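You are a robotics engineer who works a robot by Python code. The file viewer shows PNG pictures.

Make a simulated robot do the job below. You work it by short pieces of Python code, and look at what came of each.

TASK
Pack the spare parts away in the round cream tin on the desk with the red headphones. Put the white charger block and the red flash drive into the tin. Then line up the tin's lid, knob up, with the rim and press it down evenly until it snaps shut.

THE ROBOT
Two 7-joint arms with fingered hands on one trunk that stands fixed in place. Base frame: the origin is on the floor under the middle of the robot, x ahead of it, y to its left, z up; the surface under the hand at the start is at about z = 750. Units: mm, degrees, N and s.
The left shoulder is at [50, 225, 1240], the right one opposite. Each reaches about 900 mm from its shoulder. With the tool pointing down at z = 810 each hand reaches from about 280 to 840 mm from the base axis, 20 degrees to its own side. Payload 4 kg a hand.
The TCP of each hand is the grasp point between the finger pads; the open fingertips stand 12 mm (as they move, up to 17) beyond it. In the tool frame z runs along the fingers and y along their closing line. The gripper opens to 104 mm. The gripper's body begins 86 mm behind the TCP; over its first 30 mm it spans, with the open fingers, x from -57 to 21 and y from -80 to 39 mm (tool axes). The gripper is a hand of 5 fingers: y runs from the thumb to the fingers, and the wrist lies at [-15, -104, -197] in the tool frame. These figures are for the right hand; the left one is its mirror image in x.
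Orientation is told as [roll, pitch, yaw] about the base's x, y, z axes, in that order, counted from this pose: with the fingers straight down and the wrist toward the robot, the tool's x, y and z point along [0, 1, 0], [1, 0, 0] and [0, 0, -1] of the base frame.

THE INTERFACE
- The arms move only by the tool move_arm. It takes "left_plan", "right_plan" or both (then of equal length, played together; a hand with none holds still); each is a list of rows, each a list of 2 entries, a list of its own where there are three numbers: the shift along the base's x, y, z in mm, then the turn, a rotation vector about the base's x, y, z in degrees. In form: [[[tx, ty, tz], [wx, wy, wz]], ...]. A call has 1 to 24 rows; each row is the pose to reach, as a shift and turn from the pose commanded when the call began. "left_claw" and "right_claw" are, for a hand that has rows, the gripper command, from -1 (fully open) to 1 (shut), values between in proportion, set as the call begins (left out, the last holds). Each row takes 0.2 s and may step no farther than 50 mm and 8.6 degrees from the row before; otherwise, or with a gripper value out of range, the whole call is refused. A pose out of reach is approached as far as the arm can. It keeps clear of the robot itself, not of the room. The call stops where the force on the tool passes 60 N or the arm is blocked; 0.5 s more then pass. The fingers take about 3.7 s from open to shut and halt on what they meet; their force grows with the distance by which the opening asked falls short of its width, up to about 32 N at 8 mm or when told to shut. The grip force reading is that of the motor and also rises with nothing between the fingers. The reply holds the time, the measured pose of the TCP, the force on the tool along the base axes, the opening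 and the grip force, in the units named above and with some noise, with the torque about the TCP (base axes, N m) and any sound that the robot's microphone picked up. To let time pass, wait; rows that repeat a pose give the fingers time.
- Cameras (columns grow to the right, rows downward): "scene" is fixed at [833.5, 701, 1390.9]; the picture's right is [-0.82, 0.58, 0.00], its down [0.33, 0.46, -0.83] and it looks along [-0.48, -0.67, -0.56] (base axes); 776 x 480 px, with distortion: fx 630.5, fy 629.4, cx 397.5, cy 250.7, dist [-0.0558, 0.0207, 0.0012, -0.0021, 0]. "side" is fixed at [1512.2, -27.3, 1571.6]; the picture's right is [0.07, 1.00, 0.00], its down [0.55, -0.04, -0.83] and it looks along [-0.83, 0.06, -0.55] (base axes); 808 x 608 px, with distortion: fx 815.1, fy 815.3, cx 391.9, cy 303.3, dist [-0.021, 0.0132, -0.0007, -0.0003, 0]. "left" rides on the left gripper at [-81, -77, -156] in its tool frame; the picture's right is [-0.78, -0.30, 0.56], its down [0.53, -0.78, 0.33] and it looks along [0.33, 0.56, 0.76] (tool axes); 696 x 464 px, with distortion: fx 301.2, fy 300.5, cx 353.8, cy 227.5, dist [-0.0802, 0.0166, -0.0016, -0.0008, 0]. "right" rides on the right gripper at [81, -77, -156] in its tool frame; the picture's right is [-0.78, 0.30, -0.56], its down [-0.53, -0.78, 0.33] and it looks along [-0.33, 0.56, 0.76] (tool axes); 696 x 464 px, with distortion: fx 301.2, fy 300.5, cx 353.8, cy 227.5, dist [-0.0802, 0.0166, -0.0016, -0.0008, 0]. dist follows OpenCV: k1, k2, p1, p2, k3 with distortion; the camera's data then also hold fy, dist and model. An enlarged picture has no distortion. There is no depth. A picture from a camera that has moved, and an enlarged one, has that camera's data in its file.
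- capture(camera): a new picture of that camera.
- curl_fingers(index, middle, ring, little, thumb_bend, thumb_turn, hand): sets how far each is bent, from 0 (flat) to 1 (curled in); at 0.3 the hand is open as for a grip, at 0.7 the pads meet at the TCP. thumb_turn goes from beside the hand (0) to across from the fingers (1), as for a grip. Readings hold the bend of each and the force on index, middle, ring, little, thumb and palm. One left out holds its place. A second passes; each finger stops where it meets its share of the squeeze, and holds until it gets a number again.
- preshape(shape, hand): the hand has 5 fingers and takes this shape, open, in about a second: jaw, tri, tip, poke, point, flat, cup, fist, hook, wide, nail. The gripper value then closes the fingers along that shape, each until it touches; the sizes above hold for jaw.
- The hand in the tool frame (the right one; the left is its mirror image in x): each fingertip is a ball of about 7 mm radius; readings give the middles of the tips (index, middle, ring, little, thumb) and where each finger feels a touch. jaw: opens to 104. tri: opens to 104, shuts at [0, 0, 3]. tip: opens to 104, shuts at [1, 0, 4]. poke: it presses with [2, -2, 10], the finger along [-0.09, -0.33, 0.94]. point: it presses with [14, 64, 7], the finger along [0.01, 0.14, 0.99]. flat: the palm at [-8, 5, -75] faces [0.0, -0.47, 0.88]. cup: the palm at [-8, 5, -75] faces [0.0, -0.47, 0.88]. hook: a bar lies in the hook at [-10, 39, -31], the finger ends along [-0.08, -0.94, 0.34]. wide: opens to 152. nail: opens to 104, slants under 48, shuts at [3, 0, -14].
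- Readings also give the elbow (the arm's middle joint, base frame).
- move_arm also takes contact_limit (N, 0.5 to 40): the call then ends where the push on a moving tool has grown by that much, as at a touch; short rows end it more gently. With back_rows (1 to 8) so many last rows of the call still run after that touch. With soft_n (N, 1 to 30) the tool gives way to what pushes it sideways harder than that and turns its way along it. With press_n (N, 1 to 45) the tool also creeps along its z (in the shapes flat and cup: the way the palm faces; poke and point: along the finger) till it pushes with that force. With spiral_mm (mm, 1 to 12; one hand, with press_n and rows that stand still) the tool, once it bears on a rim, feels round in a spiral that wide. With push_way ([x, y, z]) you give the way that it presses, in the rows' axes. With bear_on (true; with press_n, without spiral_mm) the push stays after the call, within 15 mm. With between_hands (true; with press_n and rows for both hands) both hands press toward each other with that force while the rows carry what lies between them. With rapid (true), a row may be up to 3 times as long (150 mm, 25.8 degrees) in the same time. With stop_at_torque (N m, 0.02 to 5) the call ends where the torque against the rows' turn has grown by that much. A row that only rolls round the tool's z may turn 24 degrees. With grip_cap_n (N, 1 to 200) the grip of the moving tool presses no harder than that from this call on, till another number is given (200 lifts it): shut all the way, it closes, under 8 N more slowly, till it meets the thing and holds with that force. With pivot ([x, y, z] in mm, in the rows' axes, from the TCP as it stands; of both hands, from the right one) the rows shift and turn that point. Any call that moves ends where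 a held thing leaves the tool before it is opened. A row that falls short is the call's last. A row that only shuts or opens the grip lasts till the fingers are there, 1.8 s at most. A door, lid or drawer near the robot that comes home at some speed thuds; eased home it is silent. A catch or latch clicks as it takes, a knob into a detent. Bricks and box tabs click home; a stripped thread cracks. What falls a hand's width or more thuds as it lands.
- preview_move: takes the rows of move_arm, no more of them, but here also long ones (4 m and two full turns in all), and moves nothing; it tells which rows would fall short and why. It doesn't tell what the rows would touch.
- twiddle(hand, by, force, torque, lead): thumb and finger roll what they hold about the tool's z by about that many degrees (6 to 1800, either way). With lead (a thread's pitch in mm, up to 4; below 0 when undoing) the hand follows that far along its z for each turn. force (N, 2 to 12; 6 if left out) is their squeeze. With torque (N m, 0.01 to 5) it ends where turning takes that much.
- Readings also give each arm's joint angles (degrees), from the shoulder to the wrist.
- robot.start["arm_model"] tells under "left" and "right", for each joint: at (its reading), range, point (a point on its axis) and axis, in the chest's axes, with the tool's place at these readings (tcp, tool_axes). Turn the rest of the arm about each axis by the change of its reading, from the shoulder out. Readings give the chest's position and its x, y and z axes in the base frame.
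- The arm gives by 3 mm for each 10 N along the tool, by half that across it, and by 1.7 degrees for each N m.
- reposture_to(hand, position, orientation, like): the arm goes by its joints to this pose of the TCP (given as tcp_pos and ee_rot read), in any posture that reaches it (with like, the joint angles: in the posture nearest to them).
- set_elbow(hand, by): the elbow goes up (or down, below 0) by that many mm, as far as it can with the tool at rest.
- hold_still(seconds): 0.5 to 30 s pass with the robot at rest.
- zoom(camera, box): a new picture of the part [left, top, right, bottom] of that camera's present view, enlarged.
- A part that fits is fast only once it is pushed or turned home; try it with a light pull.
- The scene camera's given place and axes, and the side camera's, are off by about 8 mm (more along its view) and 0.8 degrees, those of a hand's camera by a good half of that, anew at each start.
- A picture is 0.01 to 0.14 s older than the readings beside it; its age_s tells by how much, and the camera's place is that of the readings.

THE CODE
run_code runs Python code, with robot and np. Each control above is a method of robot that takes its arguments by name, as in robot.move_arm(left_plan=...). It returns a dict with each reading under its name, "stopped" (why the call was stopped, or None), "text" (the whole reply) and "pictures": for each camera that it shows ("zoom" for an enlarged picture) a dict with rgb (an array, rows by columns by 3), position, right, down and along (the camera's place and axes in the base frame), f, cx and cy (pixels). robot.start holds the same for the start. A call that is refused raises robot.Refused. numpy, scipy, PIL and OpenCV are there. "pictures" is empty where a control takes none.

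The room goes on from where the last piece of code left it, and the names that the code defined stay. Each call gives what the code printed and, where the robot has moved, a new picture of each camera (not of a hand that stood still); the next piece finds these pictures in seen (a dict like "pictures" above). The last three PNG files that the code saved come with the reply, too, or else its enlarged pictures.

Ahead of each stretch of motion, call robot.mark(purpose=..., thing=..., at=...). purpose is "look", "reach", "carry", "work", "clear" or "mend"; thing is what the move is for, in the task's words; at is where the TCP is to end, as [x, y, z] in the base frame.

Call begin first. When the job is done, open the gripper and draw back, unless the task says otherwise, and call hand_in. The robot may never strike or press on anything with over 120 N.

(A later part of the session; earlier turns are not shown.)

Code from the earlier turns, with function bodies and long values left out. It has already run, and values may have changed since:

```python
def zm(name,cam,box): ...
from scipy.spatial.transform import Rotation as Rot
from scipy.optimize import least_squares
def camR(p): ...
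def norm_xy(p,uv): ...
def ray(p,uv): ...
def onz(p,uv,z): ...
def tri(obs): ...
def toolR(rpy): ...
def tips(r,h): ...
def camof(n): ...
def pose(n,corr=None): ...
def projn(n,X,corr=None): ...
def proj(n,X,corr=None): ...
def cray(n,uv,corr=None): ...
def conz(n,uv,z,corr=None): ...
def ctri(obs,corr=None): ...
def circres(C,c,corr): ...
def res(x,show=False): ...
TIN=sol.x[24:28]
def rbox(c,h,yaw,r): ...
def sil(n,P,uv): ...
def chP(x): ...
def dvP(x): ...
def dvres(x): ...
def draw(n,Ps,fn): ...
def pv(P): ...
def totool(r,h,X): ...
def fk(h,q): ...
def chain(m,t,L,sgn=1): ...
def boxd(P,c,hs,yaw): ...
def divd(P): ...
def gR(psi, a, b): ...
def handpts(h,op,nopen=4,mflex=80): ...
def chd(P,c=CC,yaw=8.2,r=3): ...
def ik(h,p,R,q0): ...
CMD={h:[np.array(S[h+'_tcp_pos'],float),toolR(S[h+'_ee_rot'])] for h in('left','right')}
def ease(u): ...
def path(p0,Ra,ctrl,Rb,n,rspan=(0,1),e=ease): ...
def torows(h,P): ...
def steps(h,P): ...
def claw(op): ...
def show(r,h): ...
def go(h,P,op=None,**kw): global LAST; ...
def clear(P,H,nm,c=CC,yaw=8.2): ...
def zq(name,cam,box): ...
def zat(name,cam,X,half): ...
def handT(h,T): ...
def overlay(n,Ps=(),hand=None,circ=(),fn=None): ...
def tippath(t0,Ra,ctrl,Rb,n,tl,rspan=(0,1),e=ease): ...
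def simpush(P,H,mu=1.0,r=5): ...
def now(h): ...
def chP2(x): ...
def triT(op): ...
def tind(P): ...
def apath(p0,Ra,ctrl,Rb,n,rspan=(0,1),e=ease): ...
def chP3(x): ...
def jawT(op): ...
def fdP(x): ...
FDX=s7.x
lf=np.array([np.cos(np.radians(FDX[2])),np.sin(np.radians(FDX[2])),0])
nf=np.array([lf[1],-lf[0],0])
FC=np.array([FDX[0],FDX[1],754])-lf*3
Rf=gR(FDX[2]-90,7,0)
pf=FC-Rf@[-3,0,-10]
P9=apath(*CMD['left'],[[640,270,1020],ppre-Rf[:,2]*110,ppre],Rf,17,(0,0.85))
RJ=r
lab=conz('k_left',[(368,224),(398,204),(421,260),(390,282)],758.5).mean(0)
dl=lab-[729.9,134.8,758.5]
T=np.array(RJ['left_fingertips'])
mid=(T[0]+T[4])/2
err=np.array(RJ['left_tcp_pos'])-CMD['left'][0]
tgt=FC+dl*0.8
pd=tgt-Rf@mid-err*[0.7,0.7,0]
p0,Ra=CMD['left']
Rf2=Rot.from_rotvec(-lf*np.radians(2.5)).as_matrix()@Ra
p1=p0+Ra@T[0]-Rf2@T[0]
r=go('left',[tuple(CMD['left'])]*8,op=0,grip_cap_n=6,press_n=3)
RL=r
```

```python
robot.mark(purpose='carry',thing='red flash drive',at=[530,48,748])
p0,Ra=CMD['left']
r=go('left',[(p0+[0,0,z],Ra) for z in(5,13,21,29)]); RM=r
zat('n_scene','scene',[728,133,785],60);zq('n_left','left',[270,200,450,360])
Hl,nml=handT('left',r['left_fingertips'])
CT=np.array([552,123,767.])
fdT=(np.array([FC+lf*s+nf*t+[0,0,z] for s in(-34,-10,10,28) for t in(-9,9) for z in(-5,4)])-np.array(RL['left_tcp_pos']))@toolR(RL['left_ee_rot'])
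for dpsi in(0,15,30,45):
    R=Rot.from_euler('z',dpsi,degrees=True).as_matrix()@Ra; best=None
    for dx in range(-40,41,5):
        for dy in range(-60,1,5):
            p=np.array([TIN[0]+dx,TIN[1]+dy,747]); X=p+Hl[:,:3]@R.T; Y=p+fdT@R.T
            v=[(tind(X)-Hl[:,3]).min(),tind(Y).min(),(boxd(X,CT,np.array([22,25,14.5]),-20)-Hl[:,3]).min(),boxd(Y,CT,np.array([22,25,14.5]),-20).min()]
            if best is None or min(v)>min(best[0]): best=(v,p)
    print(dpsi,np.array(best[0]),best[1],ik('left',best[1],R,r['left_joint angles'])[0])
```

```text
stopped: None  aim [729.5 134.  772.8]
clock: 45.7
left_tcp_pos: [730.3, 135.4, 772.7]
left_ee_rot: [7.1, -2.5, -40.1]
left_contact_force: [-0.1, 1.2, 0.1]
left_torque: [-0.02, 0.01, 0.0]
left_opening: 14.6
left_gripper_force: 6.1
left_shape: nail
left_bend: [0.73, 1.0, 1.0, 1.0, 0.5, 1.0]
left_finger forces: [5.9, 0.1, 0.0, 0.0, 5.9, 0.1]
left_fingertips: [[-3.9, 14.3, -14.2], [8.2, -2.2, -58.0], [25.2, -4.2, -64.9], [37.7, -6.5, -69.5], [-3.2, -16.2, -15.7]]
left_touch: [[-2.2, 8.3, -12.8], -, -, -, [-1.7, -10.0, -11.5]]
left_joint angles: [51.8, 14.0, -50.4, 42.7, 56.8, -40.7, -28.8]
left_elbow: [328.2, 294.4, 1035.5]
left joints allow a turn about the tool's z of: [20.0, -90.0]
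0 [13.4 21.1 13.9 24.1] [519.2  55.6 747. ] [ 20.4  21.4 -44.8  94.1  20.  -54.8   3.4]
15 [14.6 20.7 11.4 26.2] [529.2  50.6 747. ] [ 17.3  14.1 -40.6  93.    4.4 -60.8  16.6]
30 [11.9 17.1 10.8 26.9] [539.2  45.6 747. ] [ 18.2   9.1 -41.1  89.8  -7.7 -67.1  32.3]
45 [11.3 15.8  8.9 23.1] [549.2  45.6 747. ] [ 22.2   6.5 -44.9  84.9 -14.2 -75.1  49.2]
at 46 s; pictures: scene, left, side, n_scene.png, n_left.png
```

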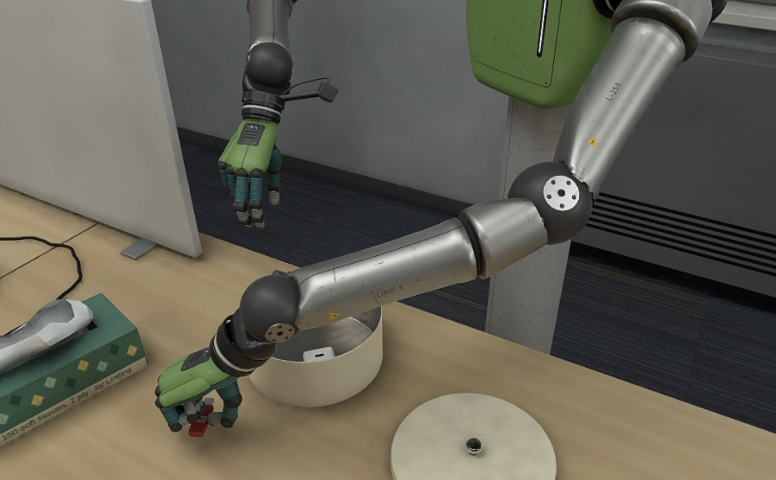

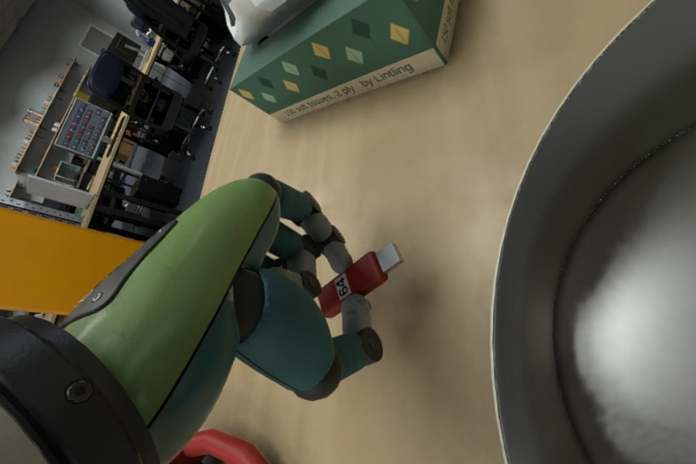

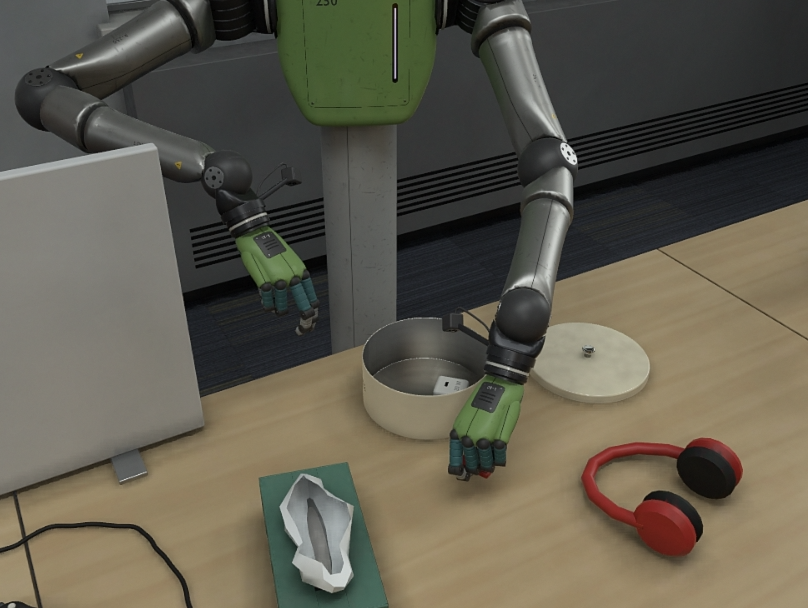

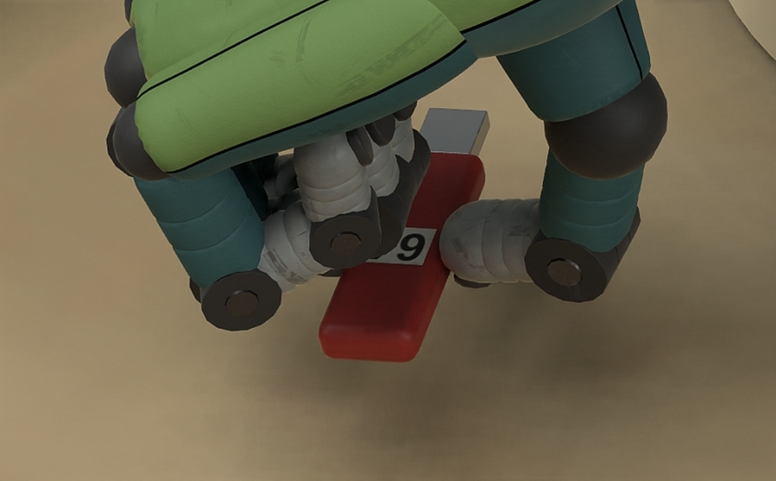

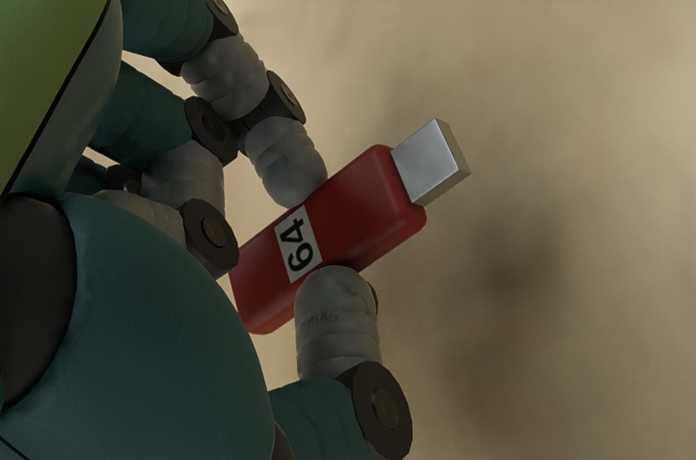

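```python
Rq=gR(-33,4,2.5); best=None
for dx in range(-30,11,2):
    for dy in range(-50,-15,2):
        p=np.array([TIN[0]+dx,TIN[1]+dy,747]); X=p+Hl[:,:3]@Rq.T; Y=p+fdT@Rq.T; d=tind(X)-Hl[:,3]
        v=[d.min()-6,tind(Y).min()-6,(boxd(X,CT,np.array([22,25,14.5]),-20)-Hl[:,3]).min(),boxd(Y,CT,np.array([22,25,14.5]),-20).min()]
        if best is None or min(v)>min(best[0]): best=(v,p,nml[d.argmin()])
print(np.array(best[0]),best[1:]); pq=best[1]; p0,Ra=CMD['left']
P10=apath(p0,Ra,[p0+[-15,-5,100],[620,90,890],pq+[0,0,175],pq+[0,0,110],pq+[0,0,12]],Rq,20,(0.1,0.7))
cl_=np.array([[(tind(p+Hl[:,:3]@R.T)-Hl[:,3]).min(),tind(p+fdT@R.T).min()] for p,R in P10]); print(cl_.T,steps('left',P10))
t=robot.preview_move(left_plan=torows('left',P10))['text']; print(t)
if t.startswith('every row') and cl_.min()>12:
    robot.mark(purpose='carry',thing='red flash drive',at=pq.round(0).tolist())
    r=go('left',P10)
    if not r['stopped'] and r['left_finger forces'][4]>2:
        r=go('left',path(*CMD['left'],[pq+[0,0,-1]],Rq,6,e=lambda u:np.sin(u*np.pi/2)*.6+.4*u),contact_limit=2.5)
    RN=r
    zat('p_right','right',[540,70,790],150);zq('p_left','left',[230,170,490,400])
```

```text
[ 9.6 14.6 10.  25.2] (array([525.2,  51.6, 747. ]), 'iP1.0')
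[[47.9 46.6 43.7 41.5 39.9 34.3 34.5 39.8 49.5 56.7 61.8 61.5 50.5 36.  22.6 15.7 15.6 15.6 15.6 15.6]
 [63.6 62.  58.7 52.5 42.5 30.8 28.6 38.7 47.5 52.7 62.2 62.6 44.5 26.8 22.  21.  20.7 20.6 20.6 20.6]] (np.float64(27.50772564885697), np.float64(0.924010321788524))
every row is in reach
left fingertips at the last pose, as now bent (base frame): [[534.0, 41.0, 772.0], [524.0, 58.0, 816.0], [529.0, 73.0, 824.0], [535.0, 83.0, 830.0], [509.0, 57.0, 772.0]]
stopped: None  aim [525.2  51.6 759. ]
clock: 50.0
left_tcp_pos: [525.4, 52.0, 758.5]
left_ee_rot: [3.9, -2.6, -33.3]
left_contact_force: [0.2, 0.2, 0.6]
left_torque: [-0.02, 0.03, -0.01]
left_opening: 13.6
left_gripper_force: 6.8
left_shape: nail
left_bend: [0.73, 1.0, 1.0, 1.0, 0.5, 1.0]
left_finger forces: [6.4, 0.0, 0.0, 0.0, 6.4, 0.0]
left_fingertips: [[-3.1, 13.8, -12.9], [8.2, -2.2, -58.0], [25.3, -4.5, -65.1], [36.7, -4.9, -70.2], [-3.2, -16.2, -15.7]]
left_touch: [[-1.4, 9.3, -11.2], -, -, -, [-0.8, -9.6, -12.1]]
left_joint angles: [28.9, 26.1, -56.4, 94.4, 20.2, -54.2, 22.4]
left_elbow: [214.6, 364.7, 964.9]
left joints allow a turn about the tool's z of: [190.0, -90.0]
stopped: stopped in row 6 (left hand): the force on the tool changed by as much as was asked; the commanded pose now lies on the row's line, as far along as the tool got  aim [525.2  51.6 746. ]
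clock: 51.9
left_tcp_pos: [524.8, 52.2, 747.2]
left_ee_rot: [3.9, -2.8, -33.2]
left_contact_force: [-1.5, -0.4, 0.3]
left_torque: [0.0, 0.04, 0.05]
left_opening: 13.7
left_gripper_force: 6.2
left_shape: nail
left_bend: [0.73, 1.0, 1.0, 1.0, 0.5, 1.0]
left_finger forces: [7.5, 0.0, 0.0, 0.1, 7.7, 0.1]
left_fingertips: [[-3.1, 13.8, -12.9], [8.2, -2.2, -58.0], [25.3, -4.5, -65.1], [36.7, -4.9, -70.2], [-3.2, -16.2, -15.7]]
left_touch: [[-0.7, 7.9, -11.2], -, -, -, [-1.1, -9.8, -11.0]]
left_joint angles: [28.3, 25.8, -56.5, 93.1, 19.6, -52.8, 22.3]
left_elbow: [210.4, 360.7, 962.7]
left joints allow a turn about the tool's z of: [180.0, -90.0]
stopped in row 6 (left hand): the force on the tool changed by as much as was asked; the commanded pose now lies on the row's line, as far along as the tool got
at 52 s; pictures: scene, left, side, p_right.png, p_left.png
```

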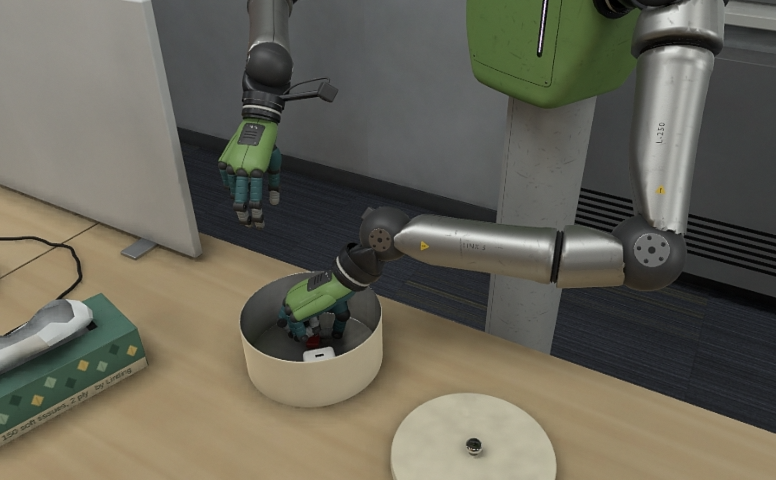

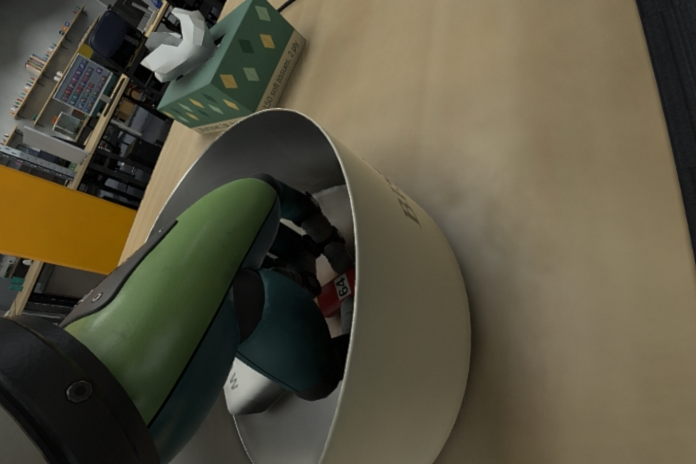

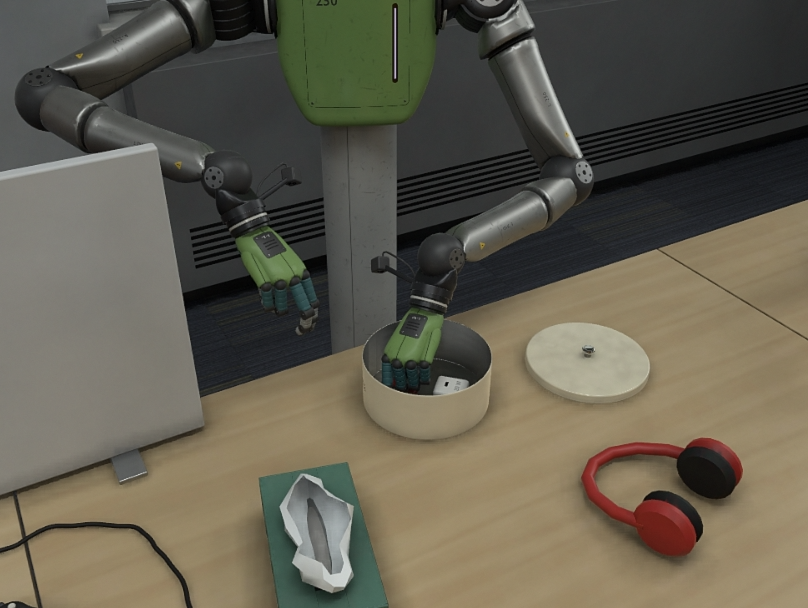

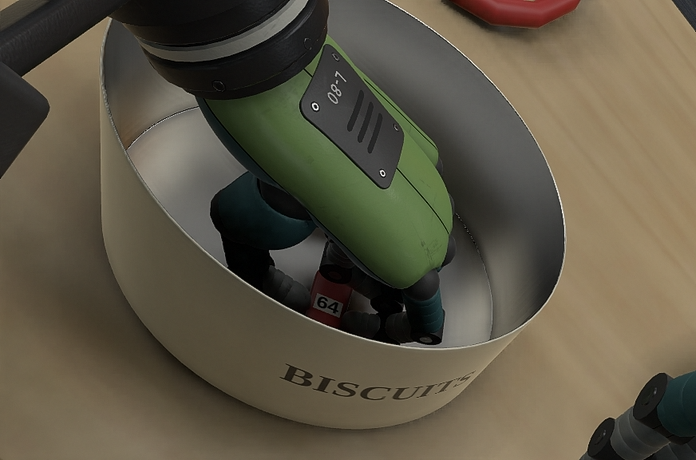

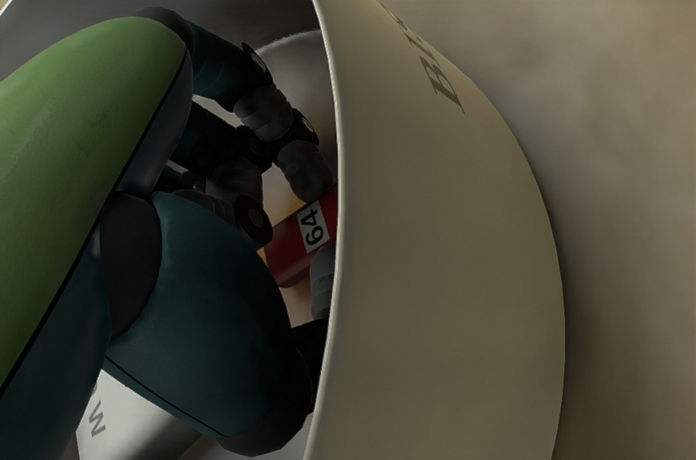

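```python
def torusP(c,R_,r_,hh=0):
    a=np.linspace(0,2*np.pi,120,endpoint=False); b=np.linspace(-np.pi/2,np.pi/2,13)
    A,B=np.meshgrid(a,b); rr=R_-r_+r_*np.cos(B)
    return np.c_[(c[0]+rr*np.cos(A)).ravel(),(c[1]+rr*np.sin(A)).ravel(),(c[2]+r_*np.sin(B)+np.where(B>=0,hh,-hh)).ravel()]
KB={'knob_side':[(400,229),(345,241),(311,295),(335,345),(380,370),(430,375),(485,361),(511,315),(495,268),(455,240)],
'knob_scene':[(372,155),(315,178),(282,240),(300,298),(345,333),(400,342),(460,318),(492,255),(470,198),(425,164)]}
s8=least_squares(lambda x:np.concatenate([sil(n,torusP(x[:3],x[3],x[4],x[5]),uv) for n,uv in KB.items()]),[472.7,358,780,10.5,3,0.5],diff_step=1e-4); print('knob',s8.x,np.abs(s8.fun).max()); KN_=s8.x
print('stem foot',conz('knob_side',(400,421),766),conz('knob_scene',(385,369),766))
LS={'lid_side':[(330,102),(200,121),(100,172),(63,245),(55,310),(100,405),(200,476),(330,526),(450,539),(580,522),(680,465),(720,390),(725,335),(690,245),(600,170),(470,118)],
'lid_scene':[(340,86),(200,116),(100,193),(52,290),(44,380),(60,462),(718,380),(690,272),(600,173),(480,109)],
'lid_left':[(131,200),(160,100),(280,35),(400,65),(500,152),(551,305),(520,415),(230,401),(160,305)]}
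s9=least_squares(lambda x:np.concatenate([sil(n,torusP(x[:3],x[3],2,x[4]),uv) for n,uv in LS.items()]),[472.7,358,758,100,6],diff_step=1e-4); print('lid',s9.x,np.abs(s9.fun).max()); LD_=s9.x
p0,Ra=CMD['left']; Rk=gR(-15,0,0); pk=np.array([KN_[0],KN_[1],812.])
pup=p0+[3,22,112]
P11=apath(p0,Ra,[p0+[0,0,50],p0+[2,6,90],pup],Ra,8)
print(np.array([(tind(p+Hl[:,:3]@R.T)-Hl[:,3]).min() for p,R in P11]))
robot.mark(purpose='clear',thing='red flash drive',at=pup.round(0).tolist())
r=go('left',[(p0,Ra)],op=31)
assert max(r['left_finger forces'])<2.5
r=go('left',P11)
zat('q_right','right',[540,70,790],150)
```

```text
knob [473.1 358.7 780.1  10.6   4.    0. ] 0.44489451166744803
stem foot [[475.9 358.8 766. ]] [[474.7 361.9 766. ]]
lid [472.9 358.6 757.4 100.    6.6] 2.812252645849615
[16.5 16.7 17.4 21.  34.4 46.9 54.4 57.1]
stopped: None  aim [524.8  52.2 747.2]
clock: 53.4
left_tcp_pos: [524.9, 52.1, 747.5]
left_ee_rot: [3.9, -2.5, -33.3]
left_contact_force: [-1.0, 0.4, 1.8]
left_mean force: [-0.13, -0.35, 0.92]
left_torque: [0.0, 0.04, 0.01]
left_opening: 34.0
left_gripper_force: 6.5
left_shape: nail
left_bend: [0.69, 0.93, 0.96, 0.97, 0.46, 1.0]
left_finger forces: [0.1, 0.0, 0.0, 0.0, 1.6, 0.0]
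left_fingertips: [[-1.9, 23.4, -12.5], [9.4, -3.9, -46.9], [25.4, -7.9, -55.4], [35.5, -7.6, -62.5], [-1.4, -25.6, -15.7]]
left_touch: [-, -, -, -, [-1.8, -26.9, -7.2]]
left_joint angles: [28.3, 25.8, -56.5, 93.1, 19.7, -52.9, 22.3]
left_elbow: [212.2, 360.1, 957.4]
left joints allow a turn about the tool's z of: [180.0, -90.0]
stopped: None  aim [527.8  74.2 859.2]
clock: 55.3
left_tcp_pos: [528.5, 73.1, 859.6]
left_ee_rot: [3.9, -2.8, -33.3]
left_contact_force: [0.6, -0.6, 0.2]
left_torque: [0.01, -0.04, 0.0]
left_opening: 30.8
left_gripper_force: 0.0
left_shape: nail
left_bend: [0.7, 0.93, 0.95, 0.96, 0.5, 1.0]
left_finger forces: [0.1, 0.0, 0.0, 0.1, 0.0, 0.0]
left_fingertips: [[-1.7, 21.8, -13.9], [9.4, -3.9, -46.9], [24.1, -6.6, -54.7], [36.4, -7.4, -61.7], [-2.5, -22.2, -14.7]]
left_joint angles: [34.2, 31.2, -51.6, 107.2, 28.6, -66.9, 21.6]
left_elbow: [237.2, 392.2, 992.4]
left joints allow a turn about the tool's z of: [200.0, -100.0]
at 55 s; pictures: scene, left, side, q_right.png
```

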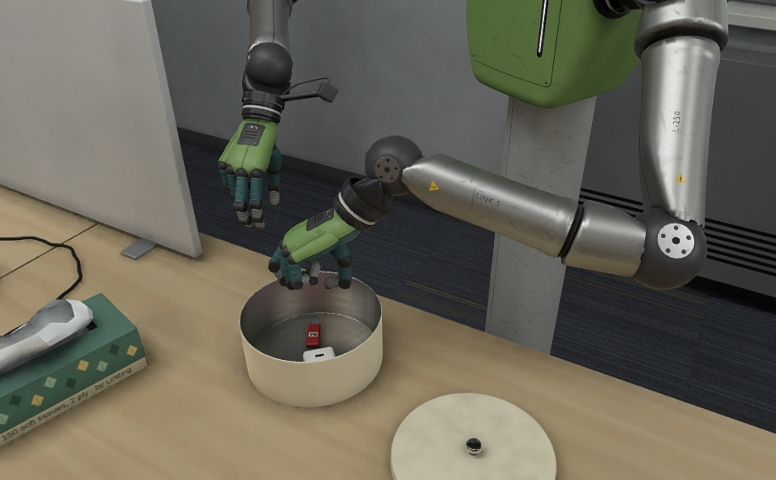

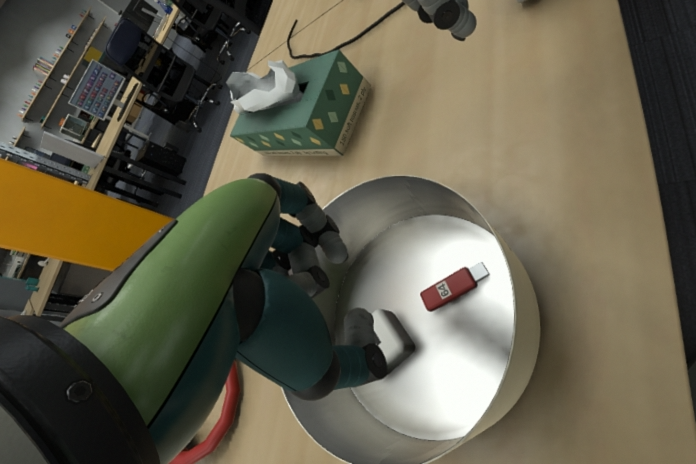

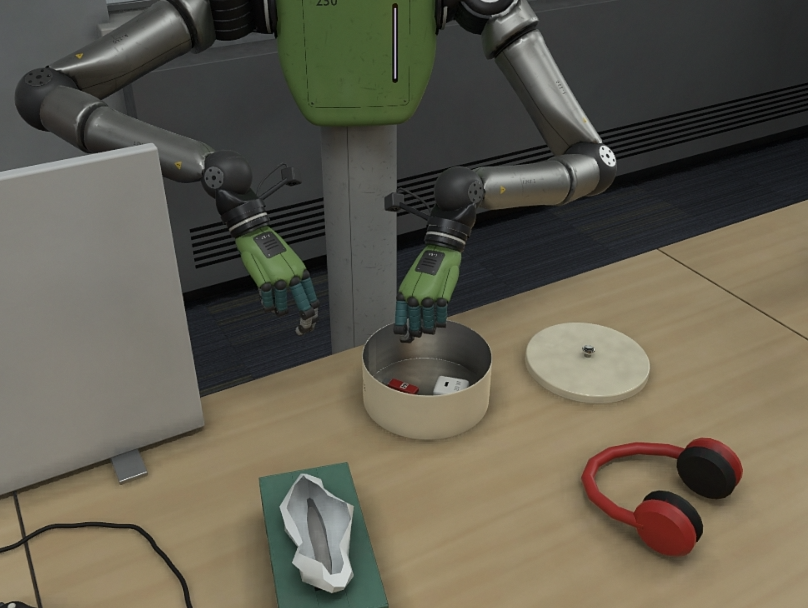

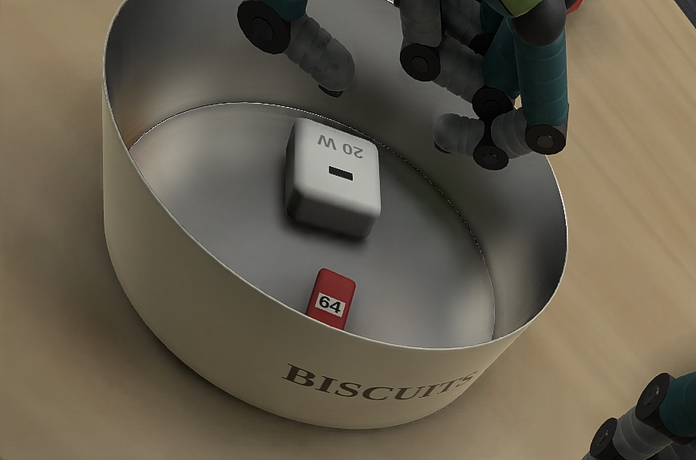

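```python
zq('q_left','left',[260,160,560,464]); zq('q_side','side',[345,290,515,450]); zq('q_scene','scene',[225,250,400,415])
overlay('q_left',circ=[TIN],fn='q_left.png')
p0,Ra=CMD['left']
P12=apath(p0,Ra,[[515,160,880],pk+[5,-25,65],pk],Rk,15,(0,0.8)); print(steps('left',P12))
Hh,_=handpts('left',104,2); print(np.array([(tind(p+Hh[:,:3]@R.T)-Hh[:,3]).min() for p,R in P12]))
t=robot.preview_move(left_plan=torows('left',P12))['text']; assert t.startswith('every row')
robot.mark(purpose='reach',thing="the tin's lid (knob)",at=[473,359,779])
r=robot.preshape(shape='tri',hand='left')
r=go('left',P12,op=36); RO=r
zat('r_scene','scene',[473,359,800],70);zat('r_left','left',[473,359,790],100)
for n in('r_scene','r_left'): overlay(n,[torusP(KN_[:3],KN_[3],KN_[4])],(tips(r,'left')[[0,1,4]],[7,7,7]),fn=n+'.png')
overlay('q_left',circ=[TIN],fn='q_left.png')
```

```text
(np.float64(30.80125589645381), np.float64(2.318947768438364))
[ 27.7  24.3  20.1  20.5  31.3  27.8  25.6  37.2  60.9  86.2 109.2 126.8 138.3 143.9 145.4]
stopped: None  aim [473.1 358.7 812. ]
clock: 59.7
left_tcp_pos: [472.5, 358.1, 812.9]
left_ee_rot: [0.2, 0.0, -15.1]
left_contact_force: [-0.2, -0.2, -0.5]
left_torque: [0.04, 0.02, -0.03]
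left_opening: 36.2
left_gripper_force: 0.0
left_shape: tri
left_bend: [0.56, 0.56, 0.95, 0.96, 0.56, 1.0]
left_finger forces: [0.0, 0.0, 0.0, 0.0, 0.0, 0.1]
left_fingertips: [[-8.4, 25.6, 3.6], [9.3, 26.2, 4.5], [24.1, -6.6, -54.7], [36.4, -7.4, -61.7], [0.4, -26.0, 2.8]]
left_joint angles: [10.9, 67.5, -35.7, 107.3, 46.8, -40.7, 23.0]
left_elbow: [91.4, 546.3, 1101.4]
left joints allow a turn about the tool's z of: [190.0, -100.0]
at 60 s; pictures: scene, left, side, r_scene.png, r_left.png, q_left.png
```

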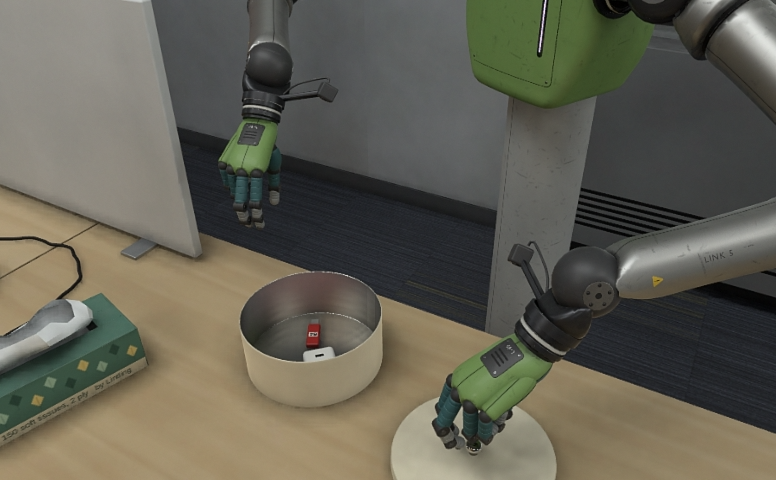

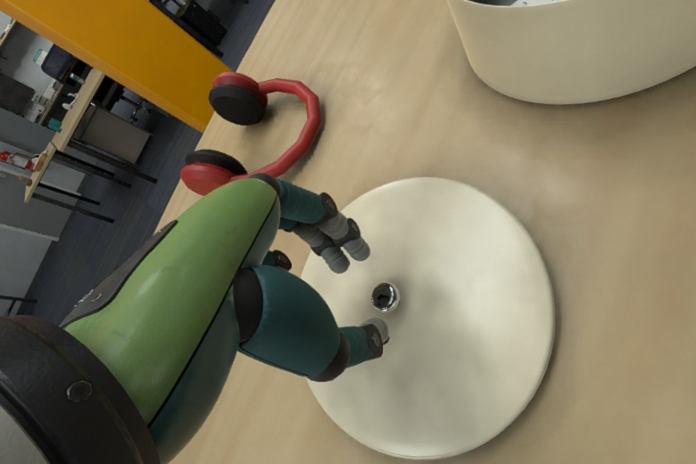

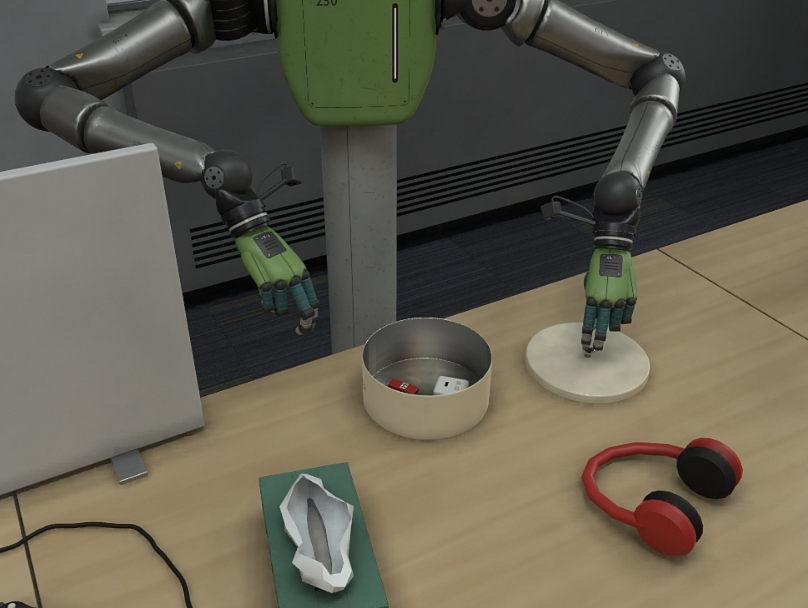

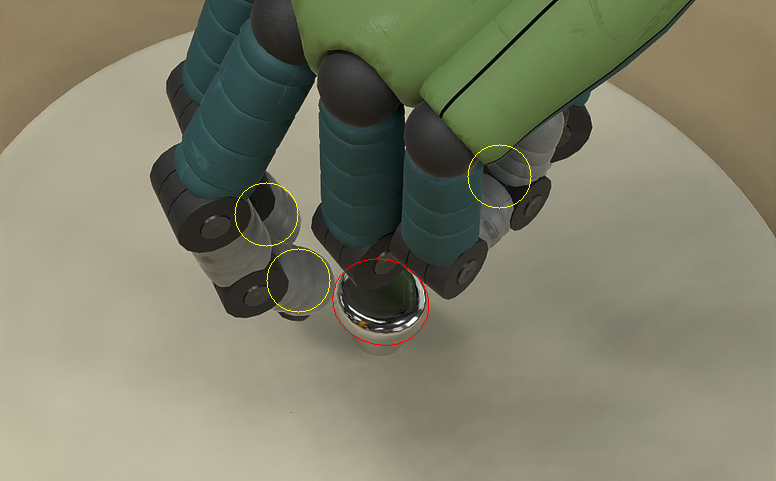

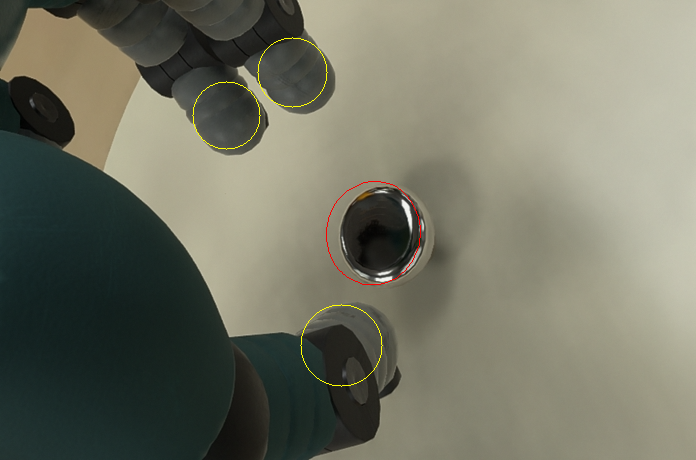

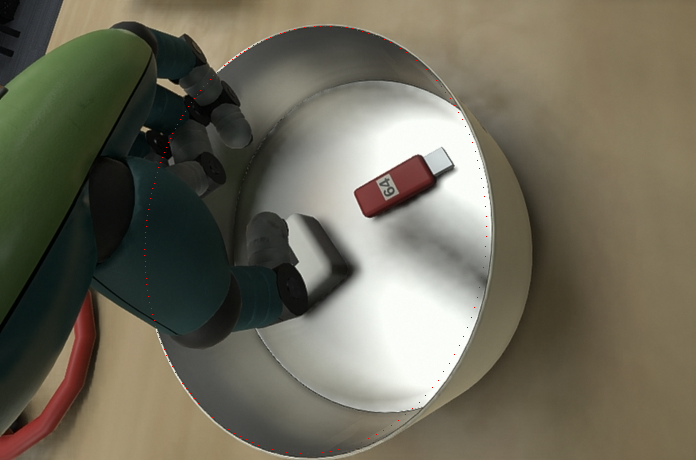

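```python
Rk=gR(-15,0,1.5); pk=np.array([KN_[0],KN_[1],780.3])+Rk@[-1.3,-0.8,0]+[0.3,0.3,0]
r=go('left',path(*CMD['left'],[pk+[0,0,15],pk],Rk,6),contact_limit=4)
print((tips(r,'left')-KN_[:3])@Rk)
zat('s0_left','left',[473,359,780],90)
if not r['stopped']:
    r=go('left',[tuple(CMD['left'])]*6,op=0,grip_cap_n=14); RP=r
    print((tips(r,'left')-KN_[:3])@Rk)
zat('s_side','side',[473,359,790],85);zat('s_left','left',[473,359,780],90)
```

```text
stopped: None  aim [472.3 357.9 780.3]
clock: 61.5
left_tcp_pos: [471.2, 357.6, 781.4]
left_ee_rot: [0.0, -1.5, -15.1]
left_contact_force: [-0.2, 0.1, 1.3]
left_torque: [0.02, 0.04, 0.01]
left_opening: 36.2
left_gripper_force: 0.1
left_shape: tri
left_bend: [0.56, 0.56, 0.95, 0.96, 0.56, 1.0]
left_finger forces: [0.0, 0.0, 0.1, 0.0, 1.3, 0.0]
left_fingertips: [[-8.4, 25.6, 3.6], [9.3, 26.2, 4.5], [24.1, -6.6, -54.7], [36.4, -7.4, -61.7], [0.4, -26.0, 2.8]]
left_touch: [-, -, -, -, [-4.1, -30.3, 12.1]]
left_joint angles: [8.4, 64.8, -36.2, 104.0, 43.0, -36.1, 23.0]
left_elbow: [89.1, 535.9, 1087.9]
left joints allow a turn about the tool's z of: [190.0, -240.0]
[[-10.   24.1   2.3]
 [  7.7  24.7   3.2]
 [ 22.6  -8.1 -56. ]
 [ 34.9  -8.8 -63. ]
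 [ -1.1 -27.5   1.5]]
stopped: None  aim [472.3 357.9 780.3]
clock: 63.9
left_tcp_pos: [471.2, 357.7, 780.9]
left_ee_rot: [0.0, -1.2, -15.1]
left_contact_force: [-0.2, 0.8, -0.9]
left_mean force: [-0.57, 0.06, 1.25]
left_torque: [0.03, 0.12, -0.04]
left_opening: 12.3
left_gripper_force: 14.1
left_shape: tri
left_bend: [0.66, 0.66, 1.0, 1.0, 0.65, 1.0]
left_finger forces: [6.6, 5.7, 0.1, 0.1, 17.2, 0.0]
left_fingertips: [[-8.7, 12.0, 3.9], [9.3, 13.3, 3.8], [25.0, -6.2, -63.7], [36.6, -6.8, -68.9], [0.3, -13.7, 3.2]]
left_touch: [[-6.0, 10.3, 0.4], [7.2, 9.1, 1.1], -, -, [-1.0, -12.5, 5.4]]
left_joint angles: [8.5, 64.7, -36.4, 103.9, 43.2, -36.2, 22.9]
left_elbow: [88.9, 535.6, 1084.8]
left joints allow a turn about the tool's z of: [190.0, -240.0]
[[-10.2  10.4   3.2]
 [  7.8  11.8   3.1]
 [ 23.6  -7.4 -64.5]
 [ 35.2  -7.9 -69.7]
 [ -1.1 -15.3   2.3]]
at 64 s; pictures: scene, left, side, s0_left.png, s_side.png, s_left.png
```

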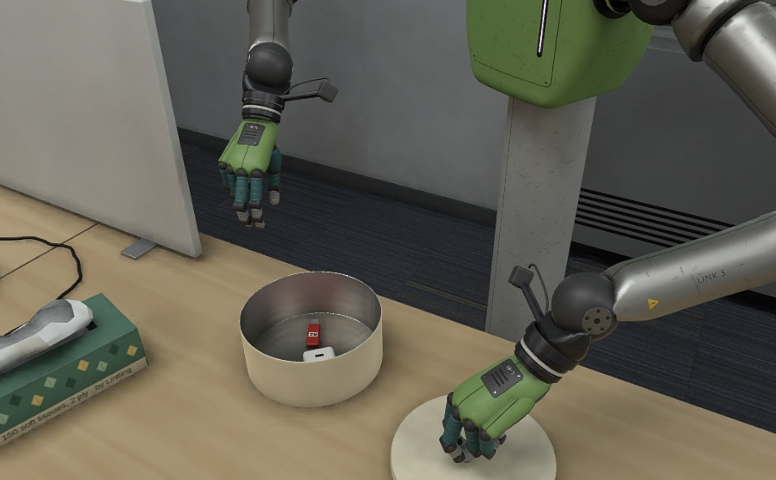

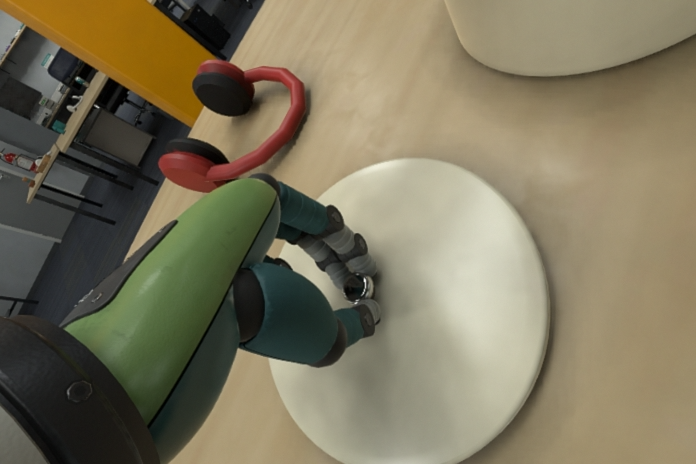

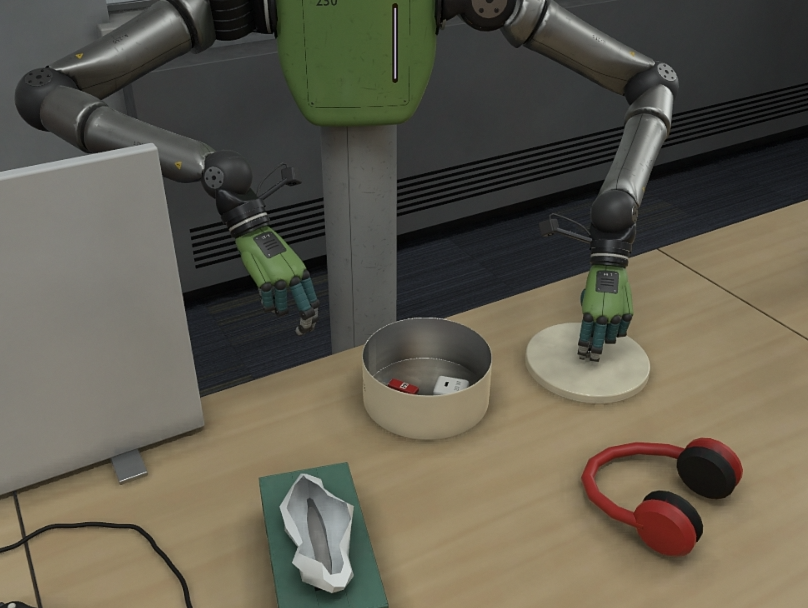

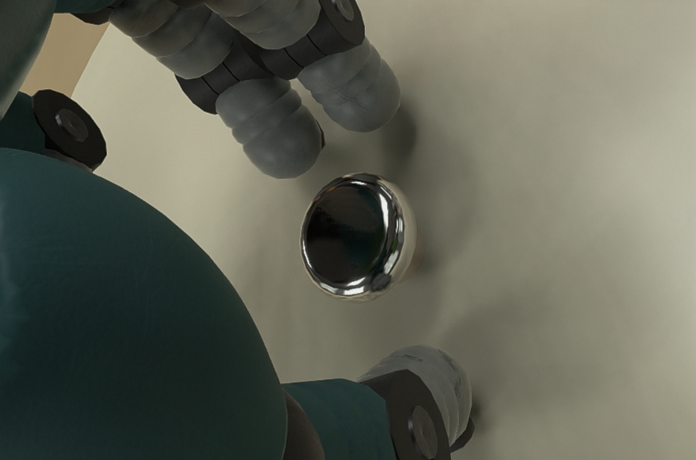

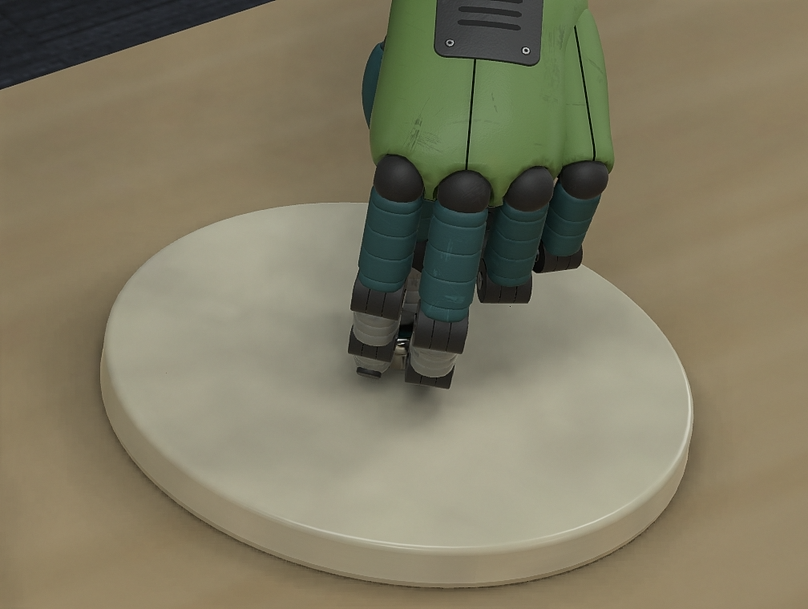

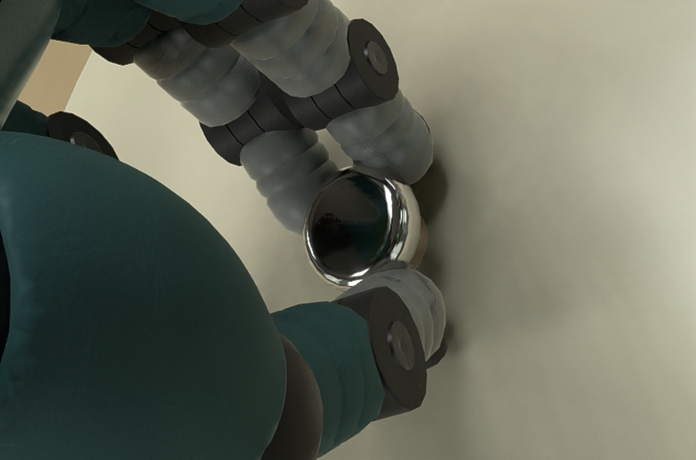

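```python
robot.mark(purpose='carry',thing="the tin's lid",at=[539,86,866])
zq('t0_left','left',[250,140,570,464])
p0,Ra=CMD['left']
r=go('left',path(p0,Ra,[p0+[0,0,35]],Ra,6)); RQ=r
zat('t_side','side',[473,359,810],85);zat('t_scene','scene',[473,359,800],110);zq('t_left','left',[250,140,570,464])
```

```text
stopped: None  aim [472.3 357.9 815.3]
clock: 65.4
left_tcp_pos: [470.5, 357.8, 816.5]
left_ee_rot: [0.1, -1.6, -15.0]
left_contact_force: [0.0, 0.6, -1.9]
left_torque: [-0.01, -0.04, -0.02]
left_opening: 12.5
left_gripper_force: 13.9
left_shape: tri
left_bend: [0.66, 0.66, 1.0, 1.0, 0.65, 1.0]
left_finger forces: [7.8, 5.4, 0.1, 0.1, 14.9, 0.1]
left_fingertips: [[-8.7, 12.0, 3.9], [9.4, 12.0, 3.5], [25.1, -5.5, -65.8], [36.6, -5.0, -70.3], [0.3, -13.7, 3.2]]
left_touch: [[-5.7, 9.7, 2.5], [7.3, 8.6, 1.4], -, -, [-0.1, -10.9, 1.9]]
left_joint angles: [9.2, 68.3, -34.7, 108.3, 45.4, -38.8, 24.4]
left_elbow: [87.4, 546.7, 1102.8]
left joints allow a turn about the tool's z of: [190.0, -100.0]
at 65 s; pictures: scene, left, side, t_side.png, t_scene.png, t_left.png
```

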